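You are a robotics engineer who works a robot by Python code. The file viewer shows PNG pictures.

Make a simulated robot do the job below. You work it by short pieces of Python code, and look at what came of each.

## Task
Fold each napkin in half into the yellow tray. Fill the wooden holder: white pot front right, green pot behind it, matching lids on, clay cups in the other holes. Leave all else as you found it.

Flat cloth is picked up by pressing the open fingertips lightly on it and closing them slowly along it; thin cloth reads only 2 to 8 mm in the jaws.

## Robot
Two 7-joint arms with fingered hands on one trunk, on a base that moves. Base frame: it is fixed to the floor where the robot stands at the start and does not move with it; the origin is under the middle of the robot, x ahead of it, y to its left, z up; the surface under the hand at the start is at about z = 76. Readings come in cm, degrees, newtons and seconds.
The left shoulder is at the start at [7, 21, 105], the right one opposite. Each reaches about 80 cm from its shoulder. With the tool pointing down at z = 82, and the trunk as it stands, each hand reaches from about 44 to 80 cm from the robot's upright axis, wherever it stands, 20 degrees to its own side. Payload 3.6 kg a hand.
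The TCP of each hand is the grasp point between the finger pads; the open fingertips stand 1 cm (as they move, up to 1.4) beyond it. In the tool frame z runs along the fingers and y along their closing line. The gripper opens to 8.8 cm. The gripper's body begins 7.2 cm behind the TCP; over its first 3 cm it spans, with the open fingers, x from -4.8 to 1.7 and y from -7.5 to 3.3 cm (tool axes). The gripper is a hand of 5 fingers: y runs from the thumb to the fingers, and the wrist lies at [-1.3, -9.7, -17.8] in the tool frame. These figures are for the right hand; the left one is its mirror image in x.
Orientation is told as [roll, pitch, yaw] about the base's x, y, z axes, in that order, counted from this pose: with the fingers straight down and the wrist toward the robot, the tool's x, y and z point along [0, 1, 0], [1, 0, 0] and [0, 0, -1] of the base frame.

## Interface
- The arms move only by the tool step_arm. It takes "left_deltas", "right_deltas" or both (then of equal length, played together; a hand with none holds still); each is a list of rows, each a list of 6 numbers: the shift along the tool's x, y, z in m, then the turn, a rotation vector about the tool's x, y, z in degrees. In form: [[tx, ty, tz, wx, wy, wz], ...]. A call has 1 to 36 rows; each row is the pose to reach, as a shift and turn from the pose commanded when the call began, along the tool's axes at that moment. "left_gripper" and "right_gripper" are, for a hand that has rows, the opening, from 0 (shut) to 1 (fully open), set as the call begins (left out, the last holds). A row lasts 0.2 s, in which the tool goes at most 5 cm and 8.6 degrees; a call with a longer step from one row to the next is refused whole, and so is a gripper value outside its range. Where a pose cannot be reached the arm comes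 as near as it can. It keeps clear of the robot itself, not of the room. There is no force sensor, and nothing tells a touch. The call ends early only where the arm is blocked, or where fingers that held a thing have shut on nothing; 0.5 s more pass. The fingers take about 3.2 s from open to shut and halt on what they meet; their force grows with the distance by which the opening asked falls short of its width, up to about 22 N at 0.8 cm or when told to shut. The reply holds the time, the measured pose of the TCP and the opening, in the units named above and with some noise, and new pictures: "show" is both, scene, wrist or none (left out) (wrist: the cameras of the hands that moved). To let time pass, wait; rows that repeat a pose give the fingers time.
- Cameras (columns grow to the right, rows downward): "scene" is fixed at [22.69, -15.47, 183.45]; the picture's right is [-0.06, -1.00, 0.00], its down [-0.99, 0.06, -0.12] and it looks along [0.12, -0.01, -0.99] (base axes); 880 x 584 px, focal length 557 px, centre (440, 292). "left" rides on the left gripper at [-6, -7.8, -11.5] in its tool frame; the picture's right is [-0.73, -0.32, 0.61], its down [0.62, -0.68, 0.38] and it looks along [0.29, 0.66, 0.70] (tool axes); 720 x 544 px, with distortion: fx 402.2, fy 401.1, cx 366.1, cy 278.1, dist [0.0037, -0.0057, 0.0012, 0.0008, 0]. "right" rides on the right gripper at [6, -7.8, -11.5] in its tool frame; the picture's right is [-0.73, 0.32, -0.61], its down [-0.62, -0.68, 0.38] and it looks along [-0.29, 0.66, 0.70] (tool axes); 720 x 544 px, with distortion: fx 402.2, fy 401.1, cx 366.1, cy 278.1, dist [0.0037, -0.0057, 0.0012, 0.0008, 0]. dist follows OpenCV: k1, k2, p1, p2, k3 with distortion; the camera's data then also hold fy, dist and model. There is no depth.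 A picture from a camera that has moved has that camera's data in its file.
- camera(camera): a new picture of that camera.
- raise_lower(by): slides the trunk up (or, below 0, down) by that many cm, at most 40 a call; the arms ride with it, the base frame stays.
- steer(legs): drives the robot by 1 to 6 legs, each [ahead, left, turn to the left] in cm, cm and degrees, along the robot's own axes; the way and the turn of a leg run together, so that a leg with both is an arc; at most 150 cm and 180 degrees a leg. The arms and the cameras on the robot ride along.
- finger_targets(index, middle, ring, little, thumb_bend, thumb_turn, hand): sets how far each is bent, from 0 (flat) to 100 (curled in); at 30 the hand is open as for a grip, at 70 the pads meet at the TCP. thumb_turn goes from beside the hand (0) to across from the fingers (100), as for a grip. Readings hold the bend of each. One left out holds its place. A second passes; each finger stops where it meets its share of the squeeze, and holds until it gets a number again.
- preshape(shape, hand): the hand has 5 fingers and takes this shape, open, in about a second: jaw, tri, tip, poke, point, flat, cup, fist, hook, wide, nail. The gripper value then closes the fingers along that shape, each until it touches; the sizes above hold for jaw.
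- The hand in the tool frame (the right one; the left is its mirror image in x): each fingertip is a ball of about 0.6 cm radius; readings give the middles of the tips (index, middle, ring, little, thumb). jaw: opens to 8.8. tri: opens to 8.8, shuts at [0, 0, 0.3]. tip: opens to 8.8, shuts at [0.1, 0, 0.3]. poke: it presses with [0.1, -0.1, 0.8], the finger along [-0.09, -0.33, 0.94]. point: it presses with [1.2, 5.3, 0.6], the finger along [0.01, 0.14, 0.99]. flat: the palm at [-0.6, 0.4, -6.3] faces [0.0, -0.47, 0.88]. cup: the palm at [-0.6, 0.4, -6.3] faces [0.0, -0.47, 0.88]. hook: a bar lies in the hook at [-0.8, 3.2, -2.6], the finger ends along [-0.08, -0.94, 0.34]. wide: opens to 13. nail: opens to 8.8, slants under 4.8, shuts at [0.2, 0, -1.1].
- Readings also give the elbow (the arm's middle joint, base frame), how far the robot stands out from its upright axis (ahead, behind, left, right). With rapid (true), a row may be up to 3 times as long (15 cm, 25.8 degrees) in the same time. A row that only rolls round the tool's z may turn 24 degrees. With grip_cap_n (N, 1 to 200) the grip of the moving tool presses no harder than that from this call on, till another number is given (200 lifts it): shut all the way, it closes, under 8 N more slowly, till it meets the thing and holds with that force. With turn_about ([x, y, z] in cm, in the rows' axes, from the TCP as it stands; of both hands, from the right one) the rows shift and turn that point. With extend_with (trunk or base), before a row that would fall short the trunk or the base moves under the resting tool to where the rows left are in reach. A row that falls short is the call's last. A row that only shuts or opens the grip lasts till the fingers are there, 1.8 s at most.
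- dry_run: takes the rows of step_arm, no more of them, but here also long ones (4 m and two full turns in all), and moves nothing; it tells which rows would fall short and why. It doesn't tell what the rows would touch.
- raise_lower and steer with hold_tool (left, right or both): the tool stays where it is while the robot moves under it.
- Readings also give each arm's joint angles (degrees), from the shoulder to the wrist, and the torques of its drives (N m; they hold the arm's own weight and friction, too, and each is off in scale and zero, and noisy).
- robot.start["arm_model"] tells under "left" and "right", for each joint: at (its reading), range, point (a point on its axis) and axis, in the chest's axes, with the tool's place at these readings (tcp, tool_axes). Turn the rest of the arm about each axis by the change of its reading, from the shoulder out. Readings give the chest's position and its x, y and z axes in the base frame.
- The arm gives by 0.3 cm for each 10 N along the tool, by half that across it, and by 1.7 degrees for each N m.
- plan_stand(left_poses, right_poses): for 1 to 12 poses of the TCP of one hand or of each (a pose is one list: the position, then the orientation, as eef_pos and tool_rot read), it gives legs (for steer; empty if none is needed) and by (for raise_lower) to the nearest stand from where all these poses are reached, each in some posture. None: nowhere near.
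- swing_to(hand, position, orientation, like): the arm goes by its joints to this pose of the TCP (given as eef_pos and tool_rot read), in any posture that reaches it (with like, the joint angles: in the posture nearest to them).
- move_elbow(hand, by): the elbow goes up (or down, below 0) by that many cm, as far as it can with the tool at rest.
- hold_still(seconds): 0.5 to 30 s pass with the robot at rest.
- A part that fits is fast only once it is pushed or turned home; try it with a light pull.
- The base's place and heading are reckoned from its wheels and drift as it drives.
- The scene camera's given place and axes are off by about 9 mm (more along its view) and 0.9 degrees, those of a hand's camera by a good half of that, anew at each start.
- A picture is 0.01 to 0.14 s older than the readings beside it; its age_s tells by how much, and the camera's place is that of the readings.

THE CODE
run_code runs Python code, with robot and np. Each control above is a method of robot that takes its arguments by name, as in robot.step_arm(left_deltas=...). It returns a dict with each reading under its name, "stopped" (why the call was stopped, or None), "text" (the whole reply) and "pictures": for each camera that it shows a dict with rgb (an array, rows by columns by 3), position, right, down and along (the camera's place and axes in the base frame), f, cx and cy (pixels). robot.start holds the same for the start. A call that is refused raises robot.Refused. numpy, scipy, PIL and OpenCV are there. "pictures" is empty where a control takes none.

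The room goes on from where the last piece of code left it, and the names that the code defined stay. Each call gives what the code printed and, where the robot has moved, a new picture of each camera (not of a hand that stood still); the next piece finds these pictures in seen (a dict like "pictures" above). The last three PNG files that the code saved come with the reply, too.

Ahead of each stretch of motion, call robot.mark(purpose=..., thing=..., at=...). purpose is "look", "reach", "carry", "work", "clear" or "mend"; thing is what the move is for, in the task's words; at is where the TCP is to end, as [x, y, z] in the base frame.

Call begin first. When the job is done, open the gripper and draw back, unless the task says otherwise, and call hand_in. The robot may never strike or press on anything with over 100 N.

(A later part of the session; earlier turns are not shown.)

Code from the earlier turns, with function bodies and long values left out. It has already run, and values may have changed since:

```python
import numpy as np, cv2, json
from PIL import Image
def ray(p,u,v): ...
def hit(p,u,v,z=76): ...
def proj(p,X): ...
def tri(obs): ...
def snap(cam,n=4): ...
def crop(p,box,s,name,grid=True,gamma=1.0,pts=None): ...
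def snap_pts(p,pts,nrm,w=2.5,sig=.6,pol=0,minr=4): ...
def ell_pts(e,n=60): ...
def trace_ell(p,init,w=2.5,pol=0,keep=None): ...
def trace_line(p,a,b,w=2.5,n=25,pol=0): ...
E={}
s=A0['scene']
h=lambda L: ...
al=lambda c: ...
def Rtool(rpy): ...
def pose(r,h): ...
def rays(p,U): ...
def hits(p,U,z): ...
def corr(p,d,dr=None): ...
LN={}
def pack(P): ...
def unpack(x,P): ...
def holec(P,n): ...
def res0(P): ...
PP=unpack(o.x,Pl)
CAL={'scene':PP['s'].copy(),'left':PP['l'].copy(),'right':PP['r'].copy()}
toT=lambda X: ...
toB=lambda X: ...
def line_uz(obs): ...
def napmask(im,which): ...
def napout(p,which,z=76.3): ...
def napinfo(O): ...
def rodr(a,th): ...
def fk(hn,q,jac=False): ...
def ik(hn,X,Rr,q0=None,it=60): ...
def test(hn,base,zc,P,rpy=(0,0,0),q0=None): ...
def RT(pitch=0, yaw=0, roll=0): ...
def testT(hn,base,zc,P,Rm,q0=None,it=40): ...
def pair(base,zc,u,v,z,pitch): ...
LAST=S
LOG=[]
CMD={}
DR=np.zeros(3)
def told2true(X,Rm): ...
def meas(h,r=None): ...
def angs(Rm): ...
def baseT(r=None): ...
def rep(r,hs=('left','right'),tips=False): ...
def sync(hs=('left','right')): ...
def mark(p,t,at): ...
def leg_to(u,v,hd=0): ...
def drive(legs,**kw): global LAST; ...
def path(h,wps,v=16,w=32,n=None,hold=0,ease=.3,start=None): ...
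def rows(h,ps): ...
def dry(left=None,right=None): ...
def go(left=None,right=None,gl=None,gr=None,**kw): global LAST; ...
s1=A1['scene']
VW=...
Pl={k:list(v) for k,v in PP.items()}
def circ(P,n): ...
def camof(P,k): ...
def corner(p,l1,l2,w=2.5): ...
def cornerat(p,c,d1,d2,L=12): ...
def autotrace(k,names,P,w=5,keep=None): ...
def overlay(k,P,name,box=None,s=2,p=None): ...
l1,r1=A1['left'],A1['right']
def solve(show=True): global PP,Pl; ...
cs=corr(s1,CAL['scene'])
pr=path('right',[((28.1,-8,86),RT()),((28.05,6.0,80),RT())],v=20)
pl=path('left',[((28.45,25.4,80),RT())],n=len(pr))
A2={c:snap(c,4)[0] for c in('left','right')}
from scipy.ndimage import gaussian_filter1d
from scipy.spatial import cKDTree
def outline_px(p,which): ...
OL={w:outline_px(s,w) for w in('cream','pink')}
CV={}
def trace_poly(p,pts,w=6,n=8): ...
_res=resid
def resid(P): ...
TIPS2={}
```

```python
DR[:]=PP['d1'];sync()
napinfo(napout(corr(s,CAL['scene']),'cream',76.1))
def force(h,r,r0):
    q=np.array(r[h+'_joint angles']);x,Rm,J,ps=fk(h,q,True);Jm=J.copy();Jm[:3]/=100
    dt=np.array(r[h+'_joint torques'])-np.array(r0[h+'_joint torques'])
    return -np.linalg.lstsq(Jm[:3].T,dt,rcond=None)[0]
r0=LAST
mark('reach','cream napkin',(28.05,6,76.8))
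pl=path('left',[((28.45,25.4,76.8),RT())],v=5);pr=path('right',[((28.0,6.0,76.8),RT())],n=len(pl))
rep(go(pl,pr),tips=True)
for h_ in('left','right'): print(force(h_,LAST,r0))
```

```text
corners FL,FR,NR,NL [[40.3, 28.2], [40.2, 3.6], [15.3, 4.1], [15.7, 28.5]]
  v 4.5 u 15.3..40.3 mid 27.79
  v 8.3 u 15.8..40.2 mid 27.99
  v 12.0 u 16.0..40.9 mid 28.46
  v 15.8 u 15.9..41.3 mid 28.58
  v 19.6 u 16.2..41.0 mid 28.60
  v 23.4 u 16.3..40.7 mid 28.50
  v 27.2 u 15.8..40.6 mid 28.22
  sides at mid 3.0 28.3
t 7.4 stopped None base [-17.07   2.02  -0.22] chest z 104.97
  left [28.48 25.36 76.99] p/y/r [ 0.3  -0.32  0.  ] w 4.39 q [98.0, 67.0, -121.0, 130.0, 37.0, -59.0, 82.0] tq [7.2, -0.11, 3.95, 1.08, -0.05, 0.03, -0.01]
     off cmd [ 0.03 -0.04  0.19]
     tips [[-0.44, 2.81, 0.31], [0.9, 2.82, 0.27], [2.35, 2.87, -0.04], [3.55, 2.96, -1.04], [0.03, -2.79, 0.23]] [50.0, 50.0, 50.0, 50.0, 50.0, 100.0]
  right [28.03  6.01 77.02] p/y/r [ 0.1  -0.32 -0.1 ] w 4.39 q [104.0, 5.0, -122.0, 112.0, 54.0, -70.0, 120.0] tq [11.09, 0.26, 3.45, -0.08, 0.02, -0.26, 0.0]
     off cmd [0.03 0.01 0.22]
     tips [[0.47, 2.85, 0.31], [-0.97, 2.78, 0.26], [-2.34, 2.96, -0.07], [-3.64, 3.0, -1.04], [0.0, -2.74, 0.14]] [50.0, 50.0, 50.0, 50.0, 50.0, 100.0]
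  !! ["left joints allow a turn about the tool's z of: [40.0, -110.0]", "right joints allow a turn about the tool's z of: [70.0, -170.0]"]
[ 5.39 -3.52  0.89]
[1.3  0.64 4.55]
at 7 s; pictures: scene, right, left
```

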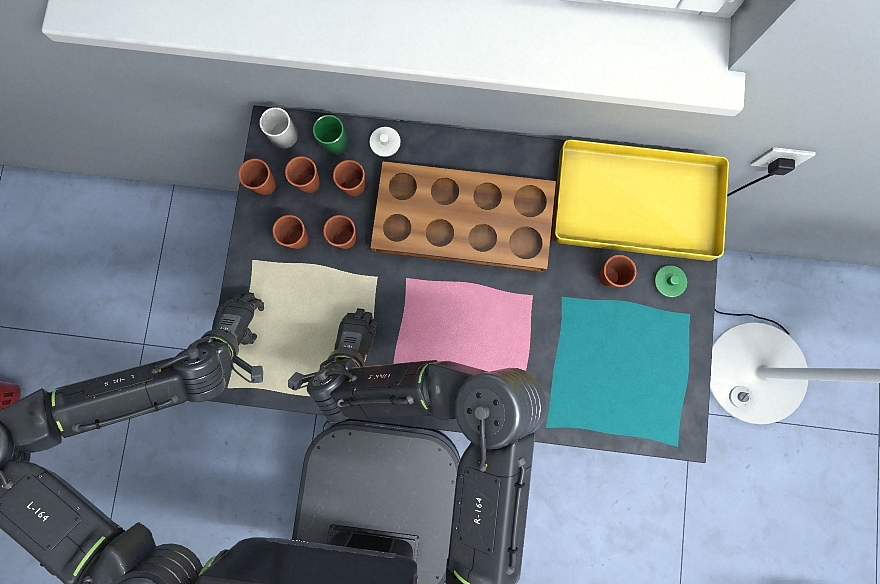

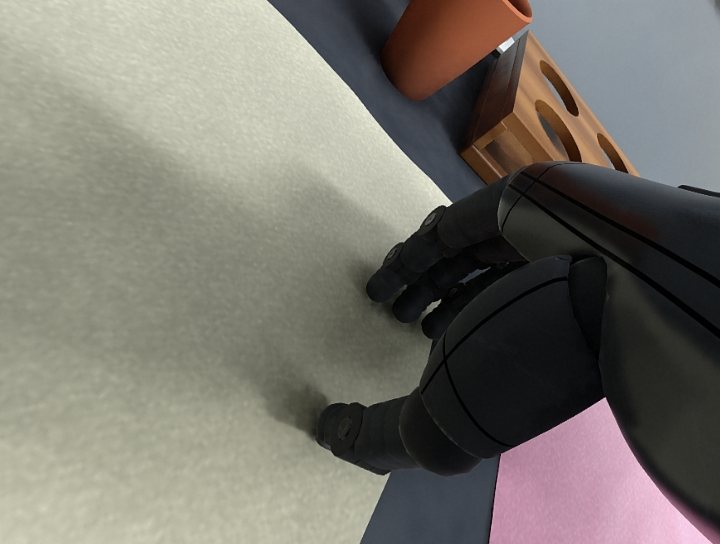

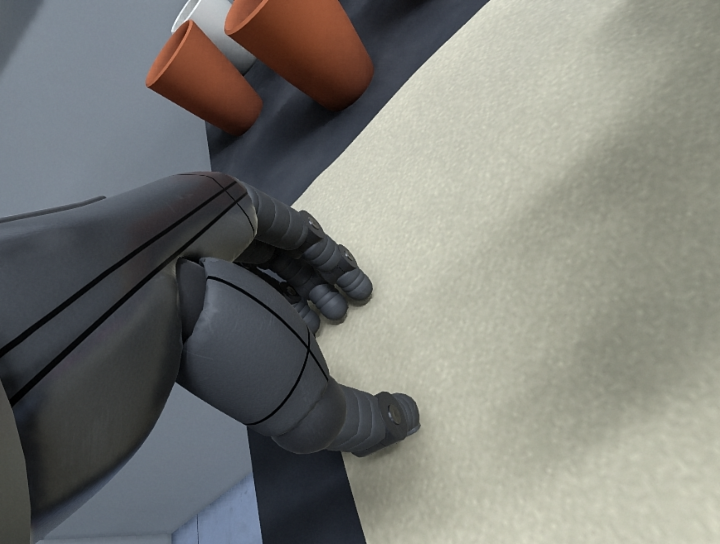

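```python
mark('work','cream napkin',(28.0,6,76.8))
pl=[(CMD['left'][0],RT(1))]*9;pr=[(CMD['right'][0],RT(1))]*9
rep(go(pl,pr,0,0),tips=True)
```

```text
t 9.8 stopped None base [-17.07   2.02  -0.22] chest z 104.93
  left [28.51 25.34 76.8 ] p/y/r [ 1.2  -0.32  0.1 ] w 0.15 q [98.0, 67.0, -121.0, 130.0, 35.0, -59.0, 84.0] tq [9.32, -0.93, 5.13, 1.14, -0.4, 0.06, 0.05]
     off cmd [ 0.06 -0.06  0.  ]
     tips [[-0.49, -0.2, 0.19], [0.74, -0.22, 0.09], [2.26, -0.12, 0.1], [3.63, -0.02, -1.11], [0.04, -0.81, -0.02]] [72.0, 73.0, 72.0, 72.0, 63.0, 100.0]
  right [27.97  6.04 76.89] p/y/r [ 0.8  -0.22  0.  ] w 0.08 q [104.0, 5.0, -122.0, 112.0, 53.0, -71.0, 121.0] tq [11.84, 0.93, 4.69, -1.2, -0.37, -0.37, 0.01]
     off cmd [-0.03  0.04  0.09]
     tips [[0.44, -0.74, -0.01], [-0.85, -0.41, 0.07], [-2.31, -0.25, 0.0], [-3.66, 0.03, -1.03], [-0.18, -1.13, 0.06]] [73.0, 74.0, 72.0, 72.0, 62.0, 100.0]
  !! ["left joints allow a turn about the tool's z of: [40.0, -100.0]", "right joints allow a turn about the tool's z of: [70.0, -80.0]"]
at 10 s; pictures: scene, right, left
```

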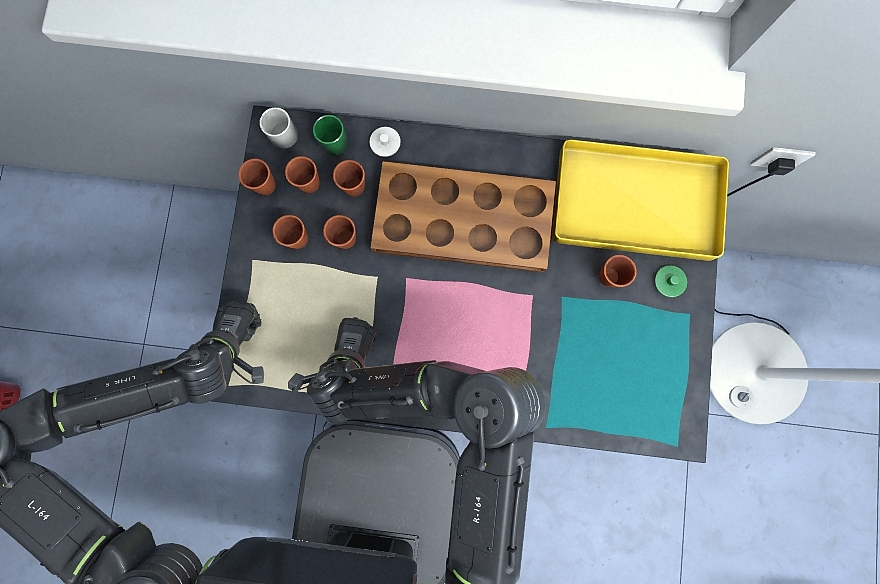

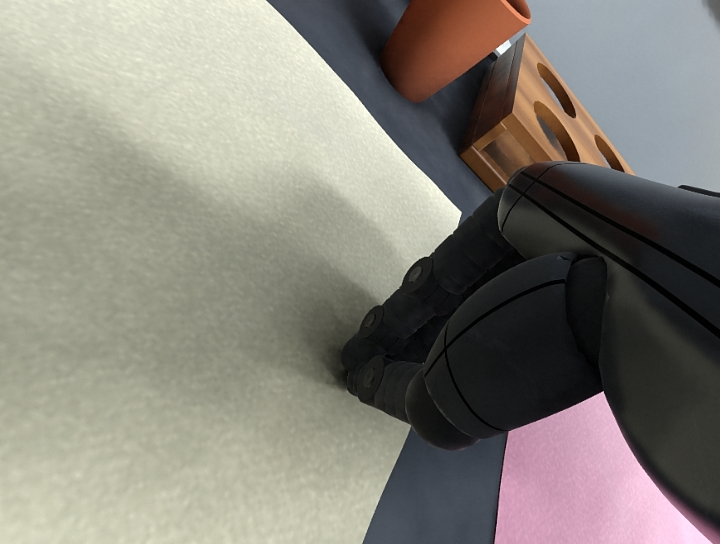

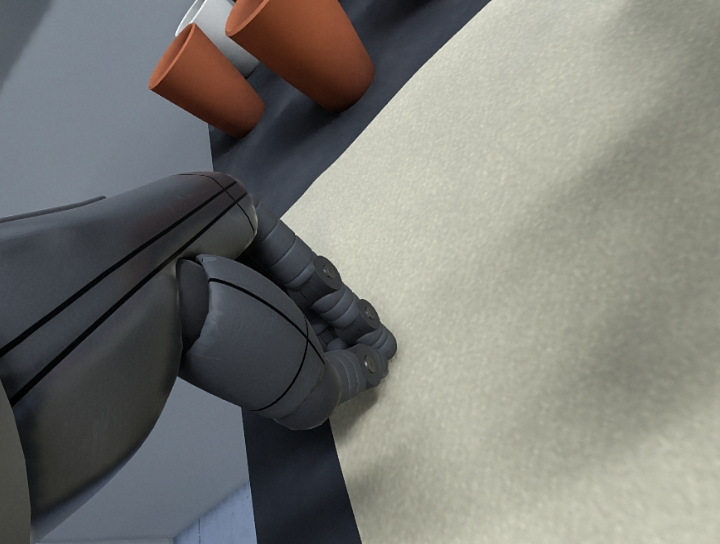

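```python
B={c:snap(c,4)[0] for c in('scene','left','right')}
crop(B['left'],(260,250,480,470),6,'a.png',gamma=.7);crop(B['right'],(260,250,480,470),6,'b.png',gamma=.5)
d=np.abs(B['scene']['rgb'].astype(int)-s['rgb'].astype(int)).clip(0,85).astype(np.uint8)*3
crop(np.hstack([B['scene']['rgb'][240:420,200:400],d[240:420,200:400]]),(0,0,400,180),4,'c.png',grid=False)
print(LAST['text'])
```

```text
time_s: 9.8
left_eef_pos: [32.35, 19.72, 76.8]
left_tool_rot: [0.1, -1.2, -10.7]
left_grip_width: 0.15
left_shape: jaw
left_bend: [72.0, 73.0, 72.0, 72.0, 63.0, 100.0]
left_fingertips: [[-0.49, -0.2, 0.19], [0.74, -0.22, 0.09], [2.26, -0.12, 0.1], [3.63, -0.02, -1.11], [0.04, -0.81, -0.02]]
left_joint angles: [97.5, 66.7, -121.4, 130.4, 34.8, -58.9, 83.5]
left_joint torques: [9.32, -0.93, 5.13, 1.14, -0.4, 0.06, 0.05]
left_elbow: [13.1, 48.2, 105.3]
right_eef_pos: [28.34, 0.83, 76.89]
right_tool_rot: [0.0, -0.8, -10.6]
right_grip_width: 0.08
right_shape: jaw
right_bend: [73.0, 74.0, 72.0, 72.0, 62.0, 100.0]
right_fingertips: [[0.44, -0.74, -0.01], [-0.85, -0.41, 0.07], [-2.31, -0.25, 0.0], [-3.66, 0.03, -1.03], [-0.18, -1.13, 0.06]]
right_joint angles: [103.7, 5.1, -122.5, 112.3, 52.6, -71.0, 121.2]
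right_joint torques: [11.84, 0.93, 4.69, -1.2, -0.37, -0.37, 0.01]
right_elbow: [16.2, -23.0, 110.7]
left joints allow a turn about the tool's z of: [40.0, -100.0]
right joints allow a turn about the tool's z of: [70.0, -80.0]
trunk travel left (down, up): [-58.6, 35.4]
robot x, y, heading: [-16.69, 4.99, -10.6]
stands out: [49.0, 27.0, 56.0, 28.0]
chest position: [-16.43, 4.72, 104.93]
chest axes: [[0.9839, -0.1786, -0.0019], [0.1786, 0.9839, -0.0014], [0.0021, 0.001, 1.0]]
at 10 s; pictures: a.png, b.png, c.png
```

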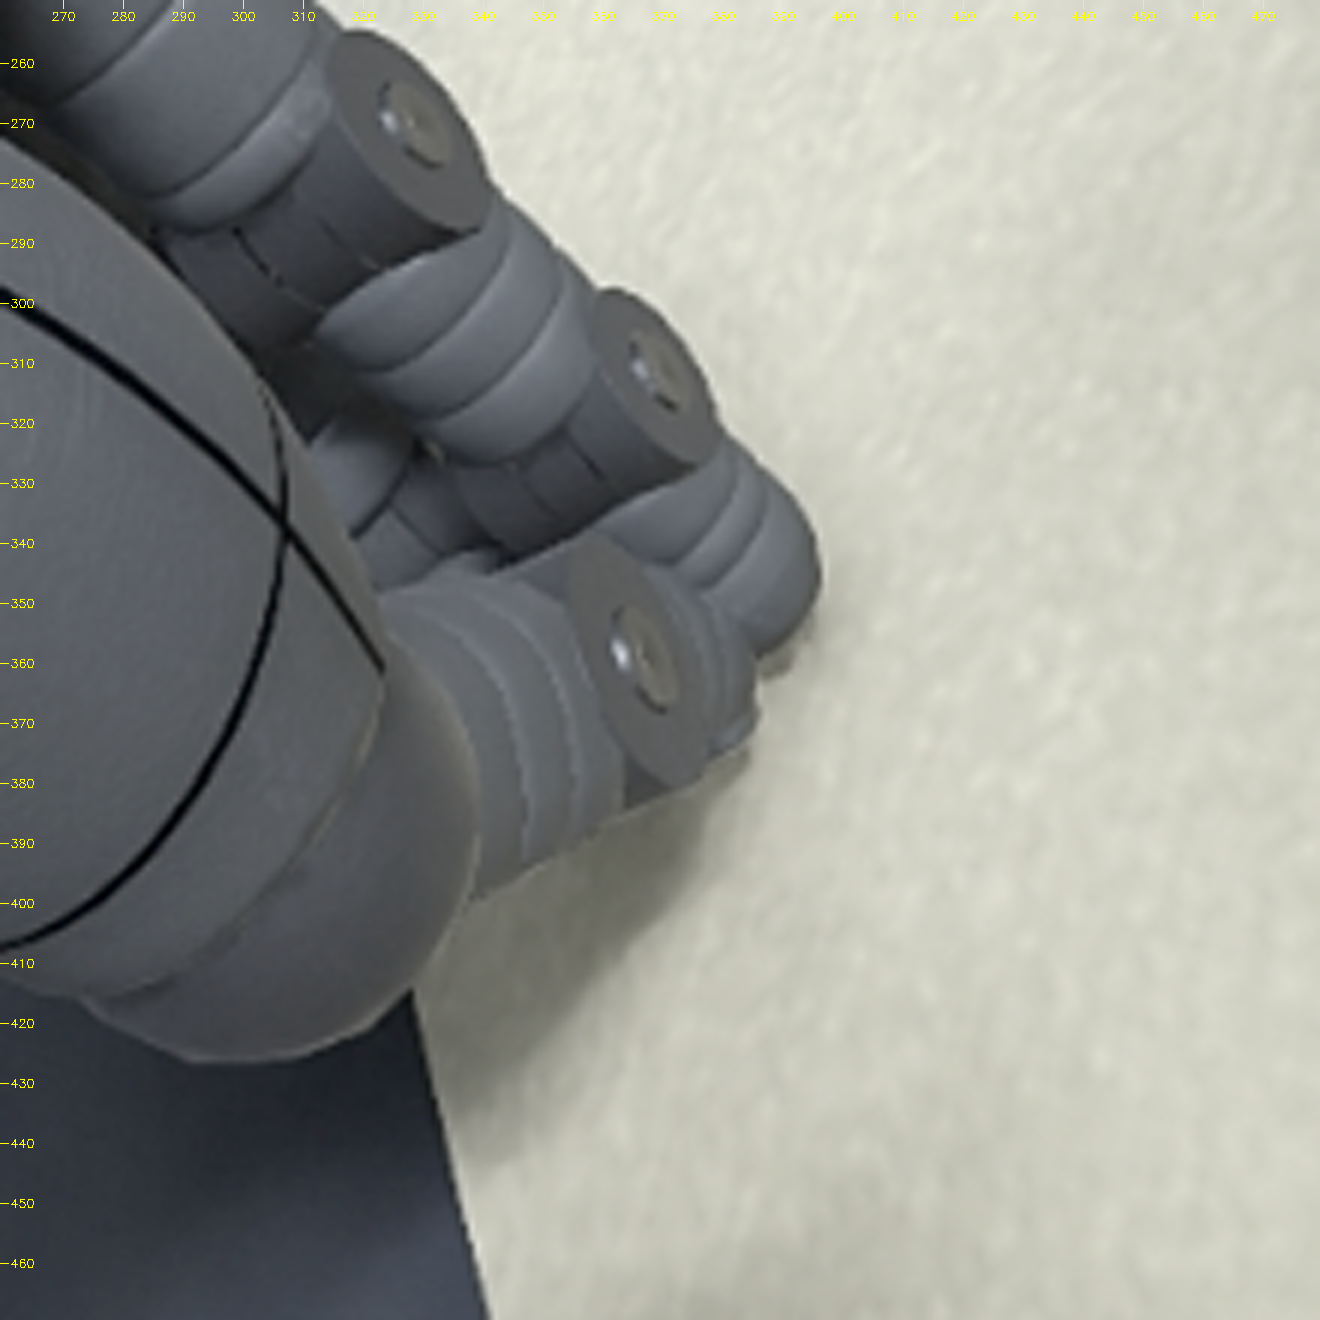

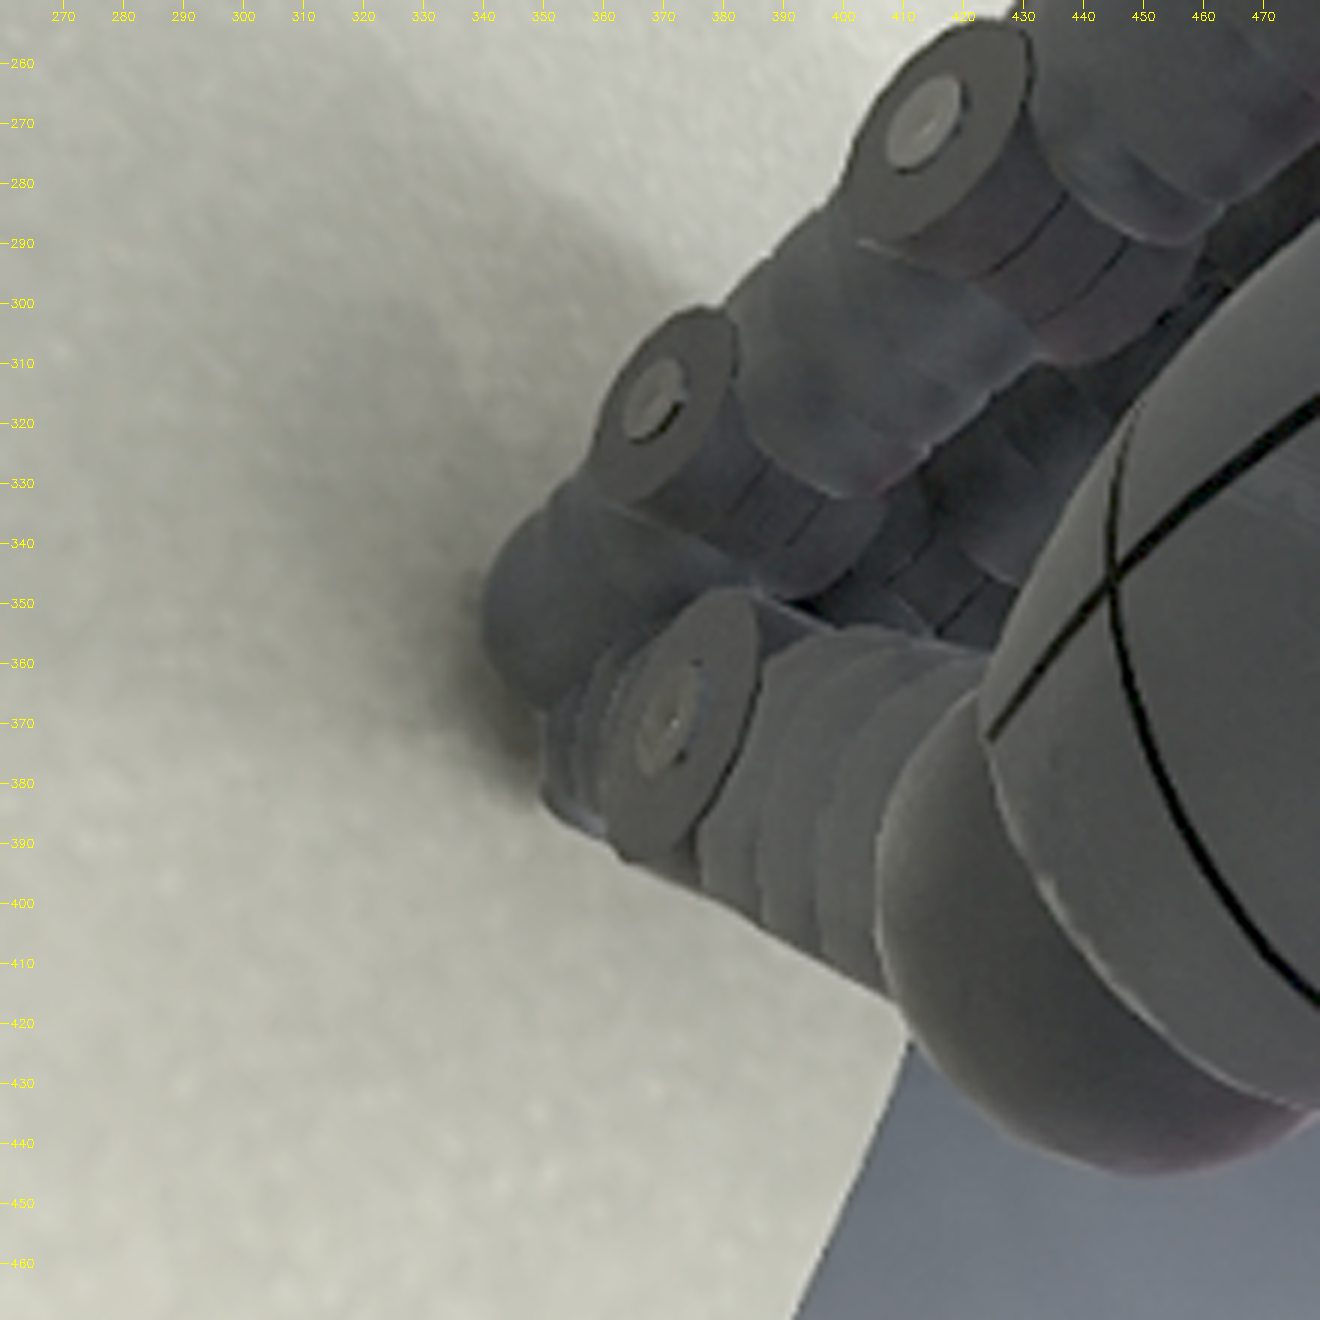

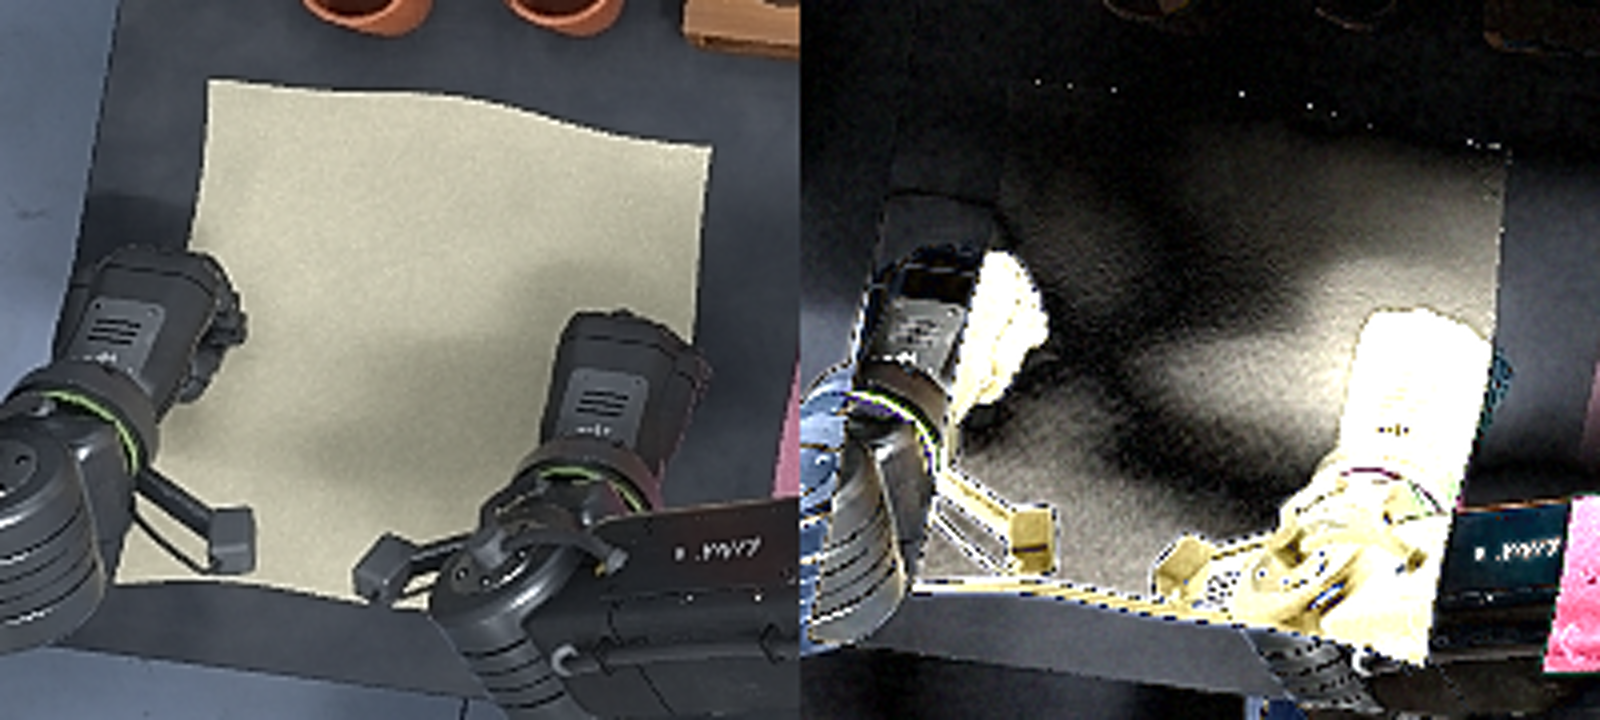

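```python
def cam(p,c=None): return corr(p,CAL[c or p['cam']],None if (c or p['cam'])=='scene' else DR)
def rect(C,u0,u1,v0,v1,z,res=.05):
    us=np.arange(u1,u0,-res);vs=np.arange(v1,v0,-res);U,V=np.meshgrid(us,vs,indexing='ij')
    X=toB(np.c_[U.ravel(),V.ravel(),np.full(U.size,z)]);uv=proj(C,X).astype(np.float32);uv[((X-C['position'])@C['along'])<1]=-10
    return cv2.remap(C['rgb'],uv[:,0].reshape(U.shape),uv[:,1].reshape(U.shape),cv2.INTER_CUBIC)
def hp(a):
    g=cv2.cvtColor(a,cv2.COLOR_RGB2GRAY).astype(np.float32);return cv2.GaussianBlur(g,(0,0),1)-cv2.GaussianBlur(g,(0,0),6)
outs=[]
for c,(v0,v1) in(('left',(12,31)),('right',(0,19))):
    a=rect(cam(A2[c]),18,43,v0,v1,76.1);b=rect(cam(B[c]),18,43,v0,v1,76.1);ha,hb=hp(a),hp(b)
    print(c)
    for u in range(38,20,-2):
        row=[]
        for v in np.arange(v1-4,v0+2,-2.5):
            i=int((43-u)/.05);j=int((v1-v)/.05);T=hb[i-20:i+20,j-20:j+20];W=ha[i-45:i+45,j-45:j+45]
            if W.shape!=(90,90) or T.std()<.1: row.append('     .      ');continue
            m=cv2.matchTemplate(W,T,cv2.TM_CCOEFF_NORMED);_,mx,_,(x,y)=cv2.minMaxLoc(m)
            row.append('%5.2f,%5.2f '%((y-25)*.05,(x-25)*.05) if mx>.45 else '     -      ')
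        print(u,''.join(row))
    outs+=[a,b]
Image.fromarray(np.hstack(outs)).save('a.png')
Image.fromarray(np.hstack([rect(cam(p_,'scene'),12,44,0,32,76.1,.04) for p_ in(s,B['scene'])])).save('b.png')
```

```text
left
38 -1.25, 0.15  0.00, 0.00 -0.05, 0.00 -0.05, 0.00 -0.05, 0.00 -0.05, 0.00 
36 -1.25, 0.30  0.05, 0.00  0.00, 0.00  0.00, 0.00  0.00, 0.00  0.05, 0.00 
34      -      -0.95,-0.25  0.05, 0.00  0.05, 0.00  0.05, 0.00  0.10, 0.00 
32      -           -       0.10, 0.00  0.10, 0.00  0.15, 0.00  0.15, 0.00 
30      -           -       0.20, 0.00  0.20, 0.00  0.25, 0.00  0.25, 0.00 
28      -           -       0.35, 0.00  0.30, 0.00  0.35, 0.00  1.10,-1.15 
26  0.35,-0.05  0.45,-0.05  0.45,-0.05  0.45,-0.05      -       0.05,-0.25 
24  0.35,-0.05  0.50,-0.05  0.55,-0.05      -      -0.40, 0.20  1.20, 1.15 
22  0.45, 0.25  0.60, 0.70 -0.10,-1.10 -0.30, 0.15  0.00,-0.15      .      
right
38  0.00, 0.00  0.00, 0.00  0.00, 0.00  0.00, 0.00 -0.20,-1.10 -0.65,-0.85 
36  0.05, 0.00  0.10, 0.05  0.05, 0.00  0.00, 0.00  1.15,-1.05 -0.20, 0.55 
34  0.15, 0.05  0.15, 0.00  0.10, 0.00  0.10, 0.05 -0.95,-0.10 -1.25, 0.15 
32  0.15, 0.00  0.15, 0.00  0.15, 0.05  0.15, 0.05      -           -      
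30  0.25, 0.00  0.25, 0.00  0.30, 0.00      -           -           -      
28  0.35, 0.00  0.40, 0.00  0.45, 0.00      -       1.15, 1.25  1.25,-0.05 
26 -0.25,-0.35  0.55,-0.05      -           -       1.15, 0.40  1.25,-0.10 
24  1.20, 1.05      -       0.70,-0.05  0.75, 0.00  0.15, 0.20  0.10, 0.15 
22 -0.25,-0.30 -0.80,-0.80  0.15, 0.15  0.15, 0.10  0.35,-0.45  0.10, 0.15
at 10 s; pictures: a.png, b.png
```

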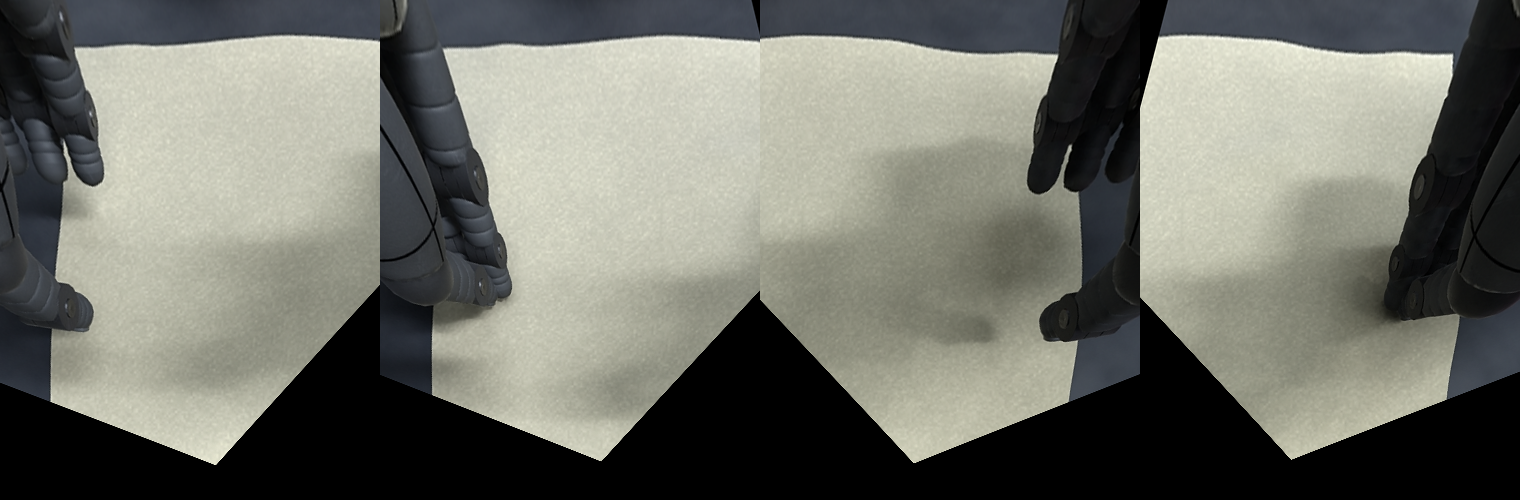

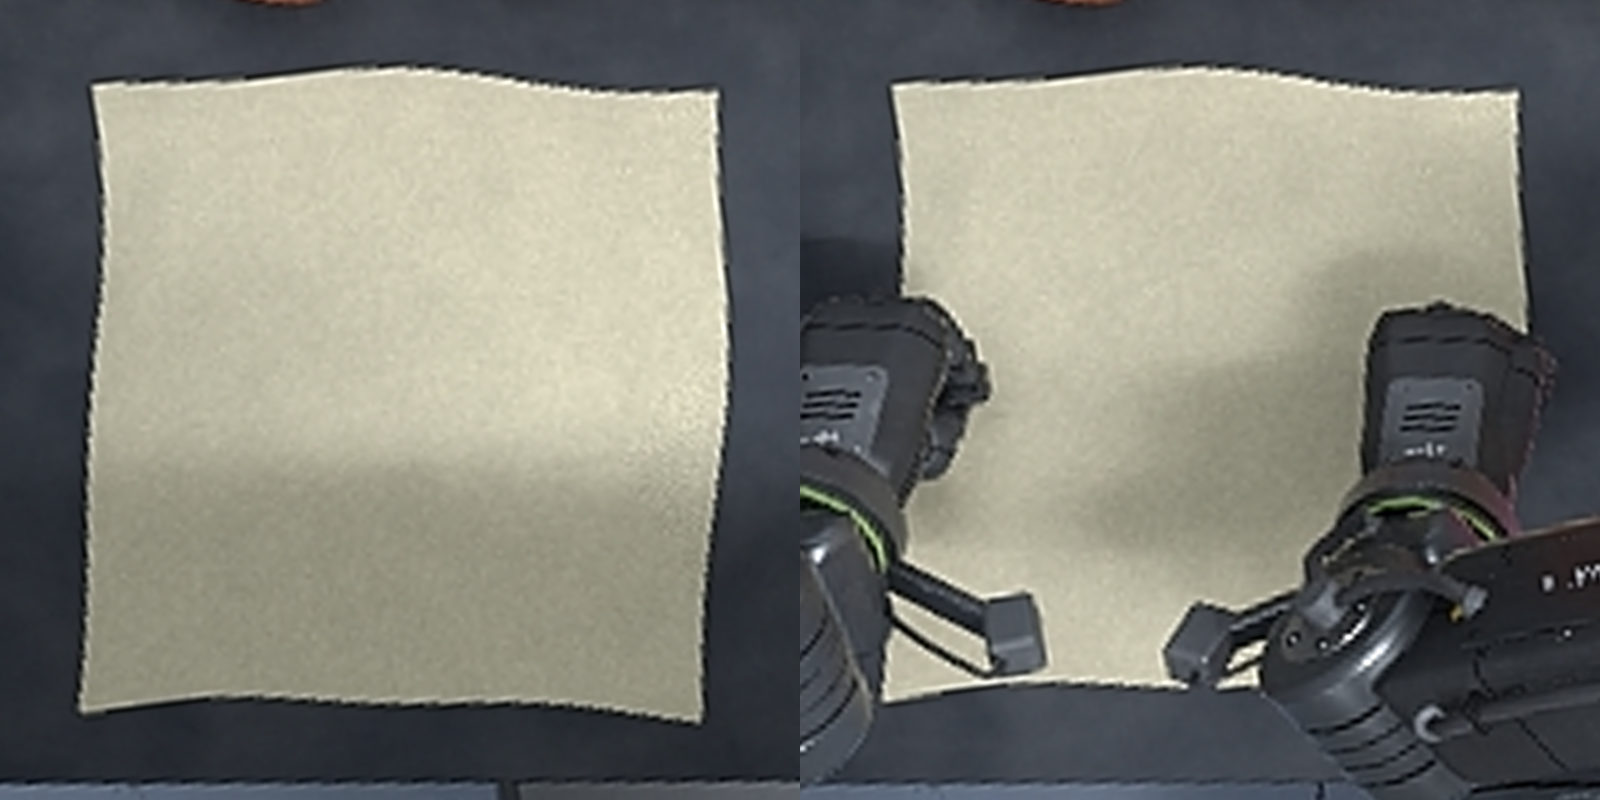

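```python
def contact(h,r,r0,verbose=True):
    q=np.array(r[h+'_joint angles']);x,Rm,J,ps=fk(h,q,True);Jm=J.copy();Jm[:3]/=100
    dt=np.array(r[h+'_joint torques'])-np.array(r0[h+'_joint torques'])
    A=-np.c_[Jm[:3].T@(-Rm[:,2]),Jm[3:].T@np.cross(Rm[:,1],-Rm[:,2])]
    w=1/np.array([.5,.5,.3,.3,.04,.04,.04])
    sol=np.linalg.lstsq(A*w[:,None],dt*w,rcond=None)[0]
    if verbose: print(h,'F %.1f N at tool y %.1f cm'%(sol[0],100*sol[1]/sol[0]),'resid',dt-A@sol)
    return sol
for h_ in('left','right'):
    contact(h_,LOG[-2],LOG[-1]);contact(h_,LOG[-2],LOG[-3])
```

```text
left F 3.7 N at tool y 1.7 cm resid [-0.63  0.8   0.15  0.08  0.01  0.06 -0.03]
left F 5.4 N at tool y -2.8 cm resid [-0.41  1.94 -0.04  0.72 -0.    0.04 -0.03]
right F 4.1 N at tool y 0.5 cm resid [ 0.83 -0.42 -0.09  0.78  0.04 -0.07  0.02]
right F 7.0 N at tool y -4.6 cm resid [ 0.6  -0.55  0.04  0.55  0.07 -0.12  0.05]
at 10 s; pictures: none, as the robot has not moved
```

```python
mark('mend','cream napkin',(28.4,6,76.65))
def redo(h,X,top=77.9,n_hold=7):
    p0=CMD[h][0];a=path(h,[((X[0],X[1],top),RT(-1))],n=4,hold=n_hold)
    return a+path(h,[(X,RT(-1))],n=5,start=a[-1])
pl=redo('left',(28.75,25.4,76.65));pr=redo('right',(28.4,6.0,76.65))
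r0=LAST;rep(go(pl,pr,.8,.8),tips=True)
for h_ in('left','right'): contact(h_,LAST,LOG[1])
B1={c:snap(c,3)[0] for c in('scene','left','right')}
crop(B1['left'],(280,220,500,500),5,'a.png',gamma=.7);crop(B1['right'],(240,220,460,500),5,'b.png',gamma=.5)
```

```text
t 13.6 stopped None base [-17.07   2.02  -0.22] chest z 104.98
  left [28.8  25.31 76.99] p/y/r [-0.3  -0.32 -0.2 ] w 6.86 q [98.0, 66.0, -121.0, 129.0, 38.0, -58.0, 82.0] tq [6.83, -1.19, 3.5, 1.09, 0.21, 0.12, 0.06]
     off cmd [ 0.05 -0.09  0.34]
     tips [[-0.5, 4.18, 0.21], [0.95, 4.09, 0.31], [2.29, 4.1, 0.08], [3.69, 4.28, -1.31], [0.03, -4.16, 0.24]] [39.0, 38.0, 38.0, 38.0, 39.0, 98.0]
  right [28.39  5.99 76.99] p/y/r [-0.6  -0.22 -0.2 ] w 6.95 q [103.0, 6.0, -122.0, 111.0, 54.0, -70.0, 118.0] tq [9.73, 0.28, 3.02, -0.56, 0.31, 0.02, 0.03]
     off cmd [-0.01 -0.01  0.34]
     tips [[0.46, 4.08, 0.32], [-0.95, 4.22, 0.15], [-2.25, 4.09, 0.03], [-3.54, 4.19, -1.28], [-0.04, -4.19, 0.2]] [38.0, 38.0, 38.0, 38.0, 39.0, 98.0]
  !! ["left joints allow a turn about the tool's z of: [40.0, -110.0]", "right joints allow a turn about the tool's z of: [70.0, -70.0]"]
left F 4.9 N at tool y 3.9 cm resid [-0.61  0.87 -0.34  0.61  0.02  0.18  0.04]
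right F 7.9 N at tool y 0.1 cm resid [-0.03 -0.47 -0.08 -0.2   0.01 -0.02  0.09]
at 14 s; pictures: scene, right, left, a.png, b.png
```

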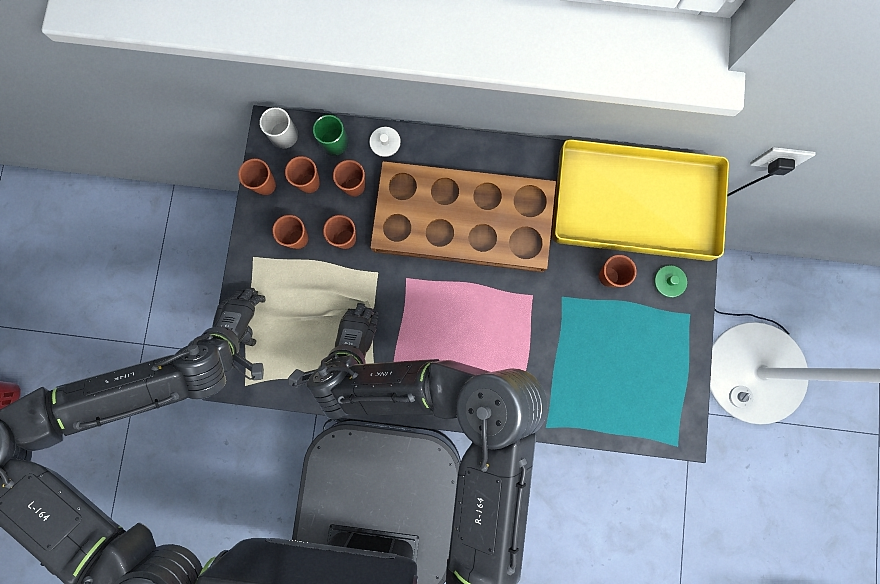

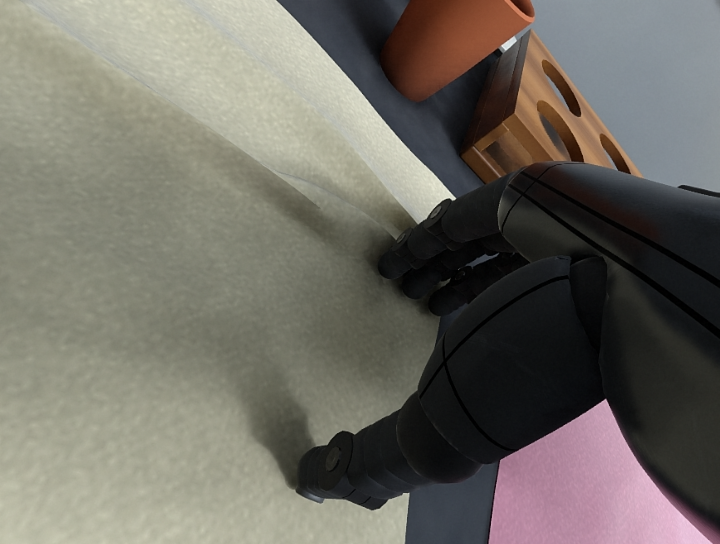

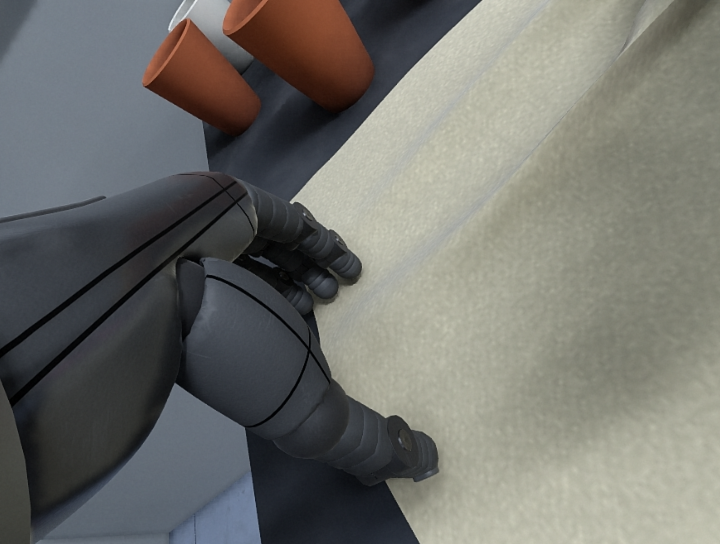

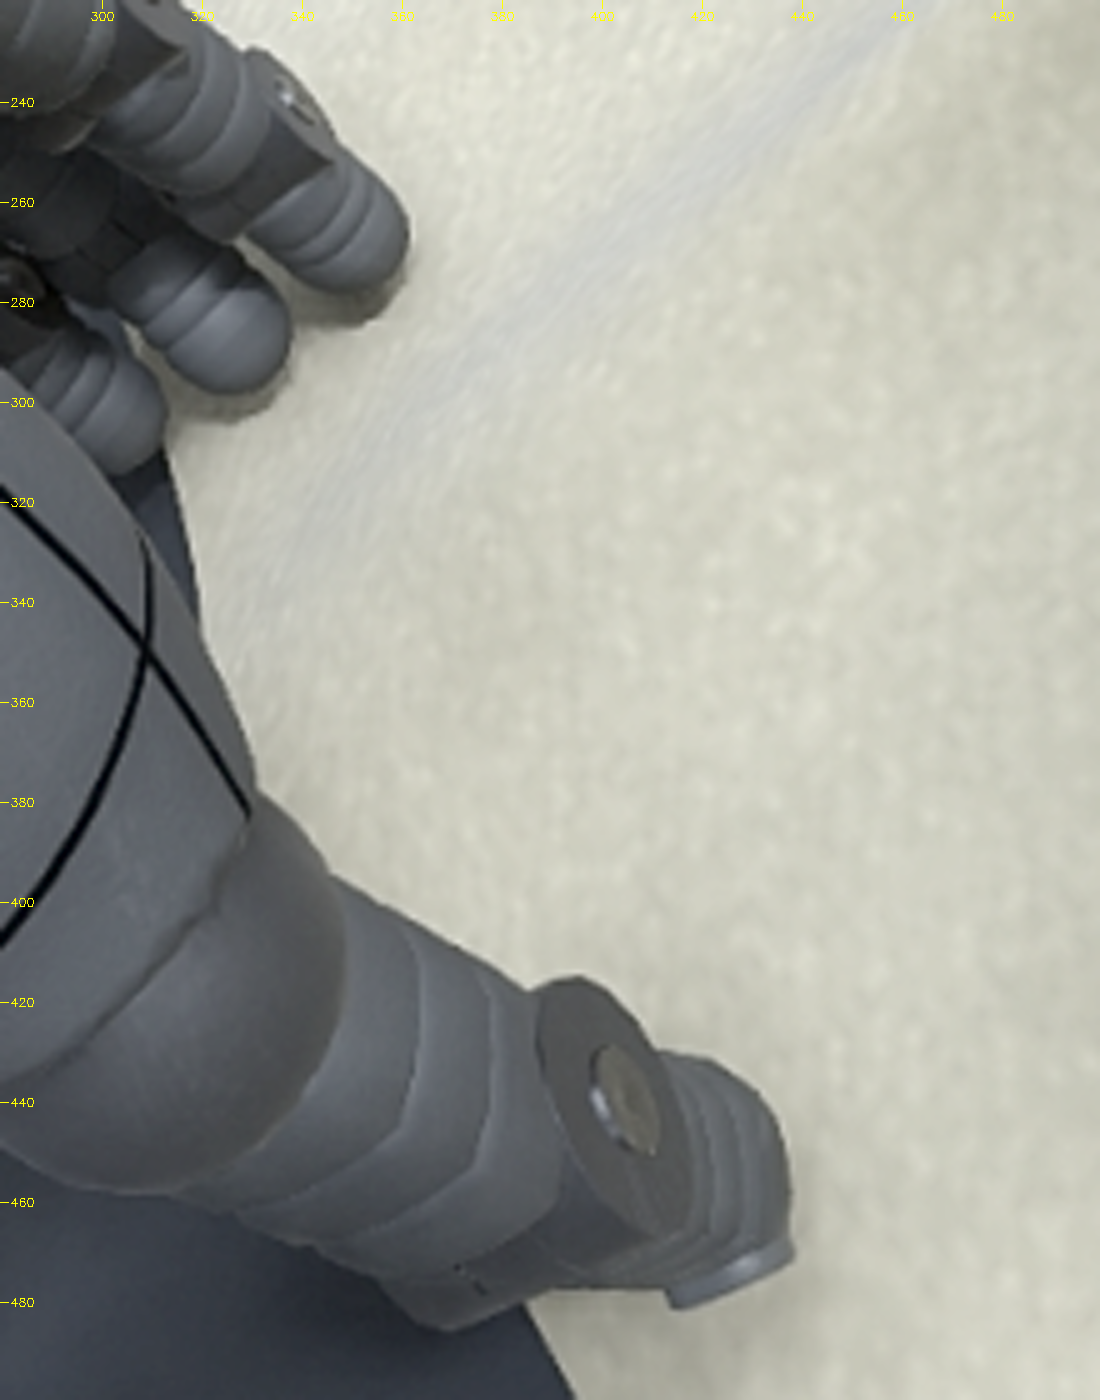

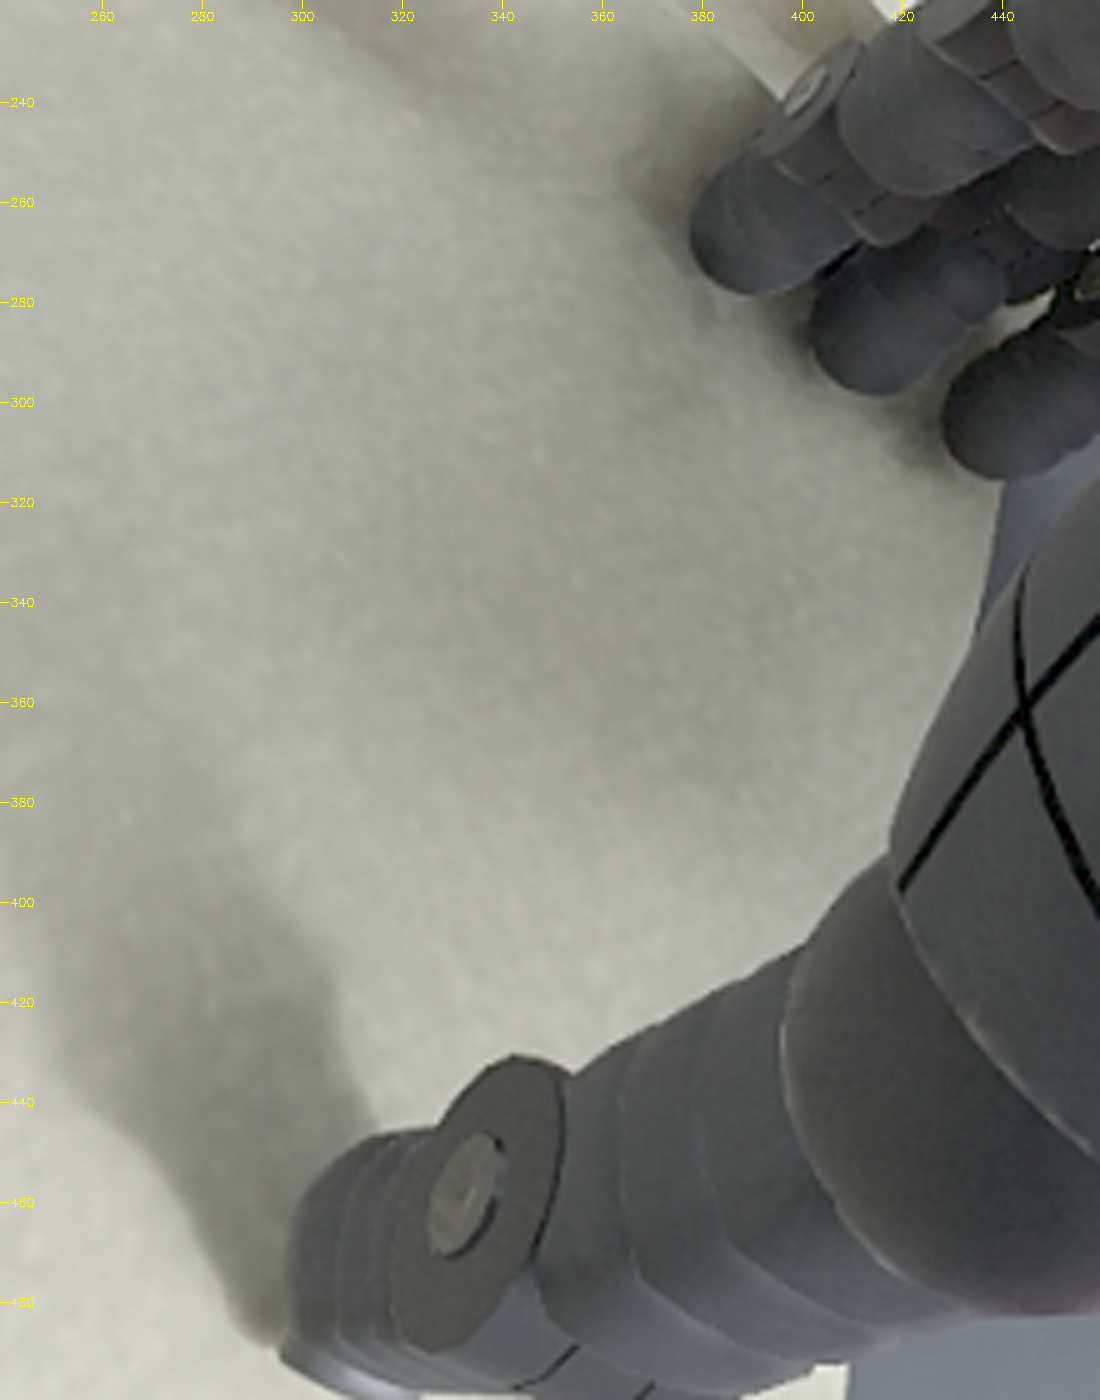

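```python
def flow(Pa,Pb,c,v0,v1,sr=50):
    a=rect(cam(Pa[c]),14,47,v0,v1,76.1);b=rect(cam(Pb[c]),14,47,v0,v1,76.1);ha,hb=hp(a),hp(b)
    vs=np.arange(v1-4,v0+2,-2.5);print(c,vs)
    for u in np.arange(40,21,-1.5):
        row=[]
        for v in vs:
            i=int((47-u)/.05);j=int((v1-v)/.05);T=hb[i-12:i+12,j-22:j+22];W=ha[i-12-sr:i+12+sr,j-37:j+37]
            if W.shape!=(24+2*sr,74) or T.std()<.1: row.append('     .      ');continue
            m=cv2.matchTemplate(W,T,cv2.TM_CCOEFF_NORMED);_,mx,_,(x,y)=cv2.minMaxLoc(m)
            row.append('%5.2f,%5.2f '%((y-sr)*.05,(x-15)*.05) if mx>.55 else '     -      ')
        print(u,''.join(row))
    return a,b
o1=flow(A2,B1,'left',12,31);o2=flow(A2,B1,'right',0,19)
Image.fromarray(np.hstack([o1[0],o1[1],o2[0],o2[1]])).save('a.png')
Image.fromarray(np.hstack([rect(cam(p_,'scene'),12,44,0,32,76.1,.04) for p_ in(s,B1['scene'])])).save('b.png')
```

```text
left [27.  24.5 22.  19.5 17.  14.5]
40.0  1.00,-0.75  0.60, 0.00  0.65, 0.00  0.70, 0.00  0.75, 0.00  0.75, 0.00 
38.5  1.70,-0.30  1.05,-0.50  0.70,-0.05  0.75,-0.05  0.75, 0.00  0.80, 0.00 
37.0      -       1.60,-0.65  0.75,-0.10      -           -           -      
35.5      -           -           -       1.45,-0.10      -           -      
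34.0      -           -       0.95,-0.20  1.15,-0.20  1.30,-0.20  1.50,-0.25 
32.5  0.60,-0.35      -       0.95,-0.30  1.10,-0.30  1.25,-0.30      -      
31.0  1.15,-0.40      -           -           -           -           -      
29.5  0.10,-0.45      -           -           -           -           -      
28.0  0.15, 0.60      -           -           -           -       0.40,-0.25 
26.5 -1.25,-0.40 -1.25,-0.75      -           -           -      -0.60, 0.60 
25.0      -           -           -           -       0.10, 0.00 -0.25, 0.30 
23.5      -           -           -           -       0.05, 0.05  0.60, 0.75 
22.0  0.65, 0.20  0.35,-0.55  0.50,-0.10  0.30,-0.15 -0.70, 0.75      .      
right [15.  12.5 10.   7.5  5.   2.5]
40.0  0.75, 0.00  0.80, 0.00  0.80, 0.00  0.85, 0.00  2.30,-0.25 -0.25, 0.35 
38.5  0.80, 0.00  0.80, 0.00  0.85, 0.00  0.85, 0.00  1.60, 0.00  1.75, 0.35 
37.0      -           -           -           -      -0.60, 0.55      -      
35.5      -           -           -       0.55, 0.50 -2.50,-0.50 -0.45,-0.50 
34.0  1.45,-0.20  1.60,-0.20      -           -           -      -2.00, 0.55 
32.5      -           -           -           -           -      -0.70,-0.20 
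31.0      -           -           -           -           -       2.00,-0.15 
29.5      -           -           -           -           -       0.25, 0.10 
28.0      -           -           -           -      -0.60,-0.15 -0.55, 0.45 
26.5  0.35,-0.40      -           -      -0.50, 0.50 -0.85,-0.20      -      
25.0  0.40,-0.05      -           -           -           -           -      
23.5  0.70, 0.25  1.35, 0.75      -           -       0.70,-0.50  0.20, 0.70 
22.0  1.35,-0.70  0.95, 0.50  0.70,-0.30  0.40, 0.30  0.45, 0.15      .
at 14 s; pictures: a.png, b.png
```

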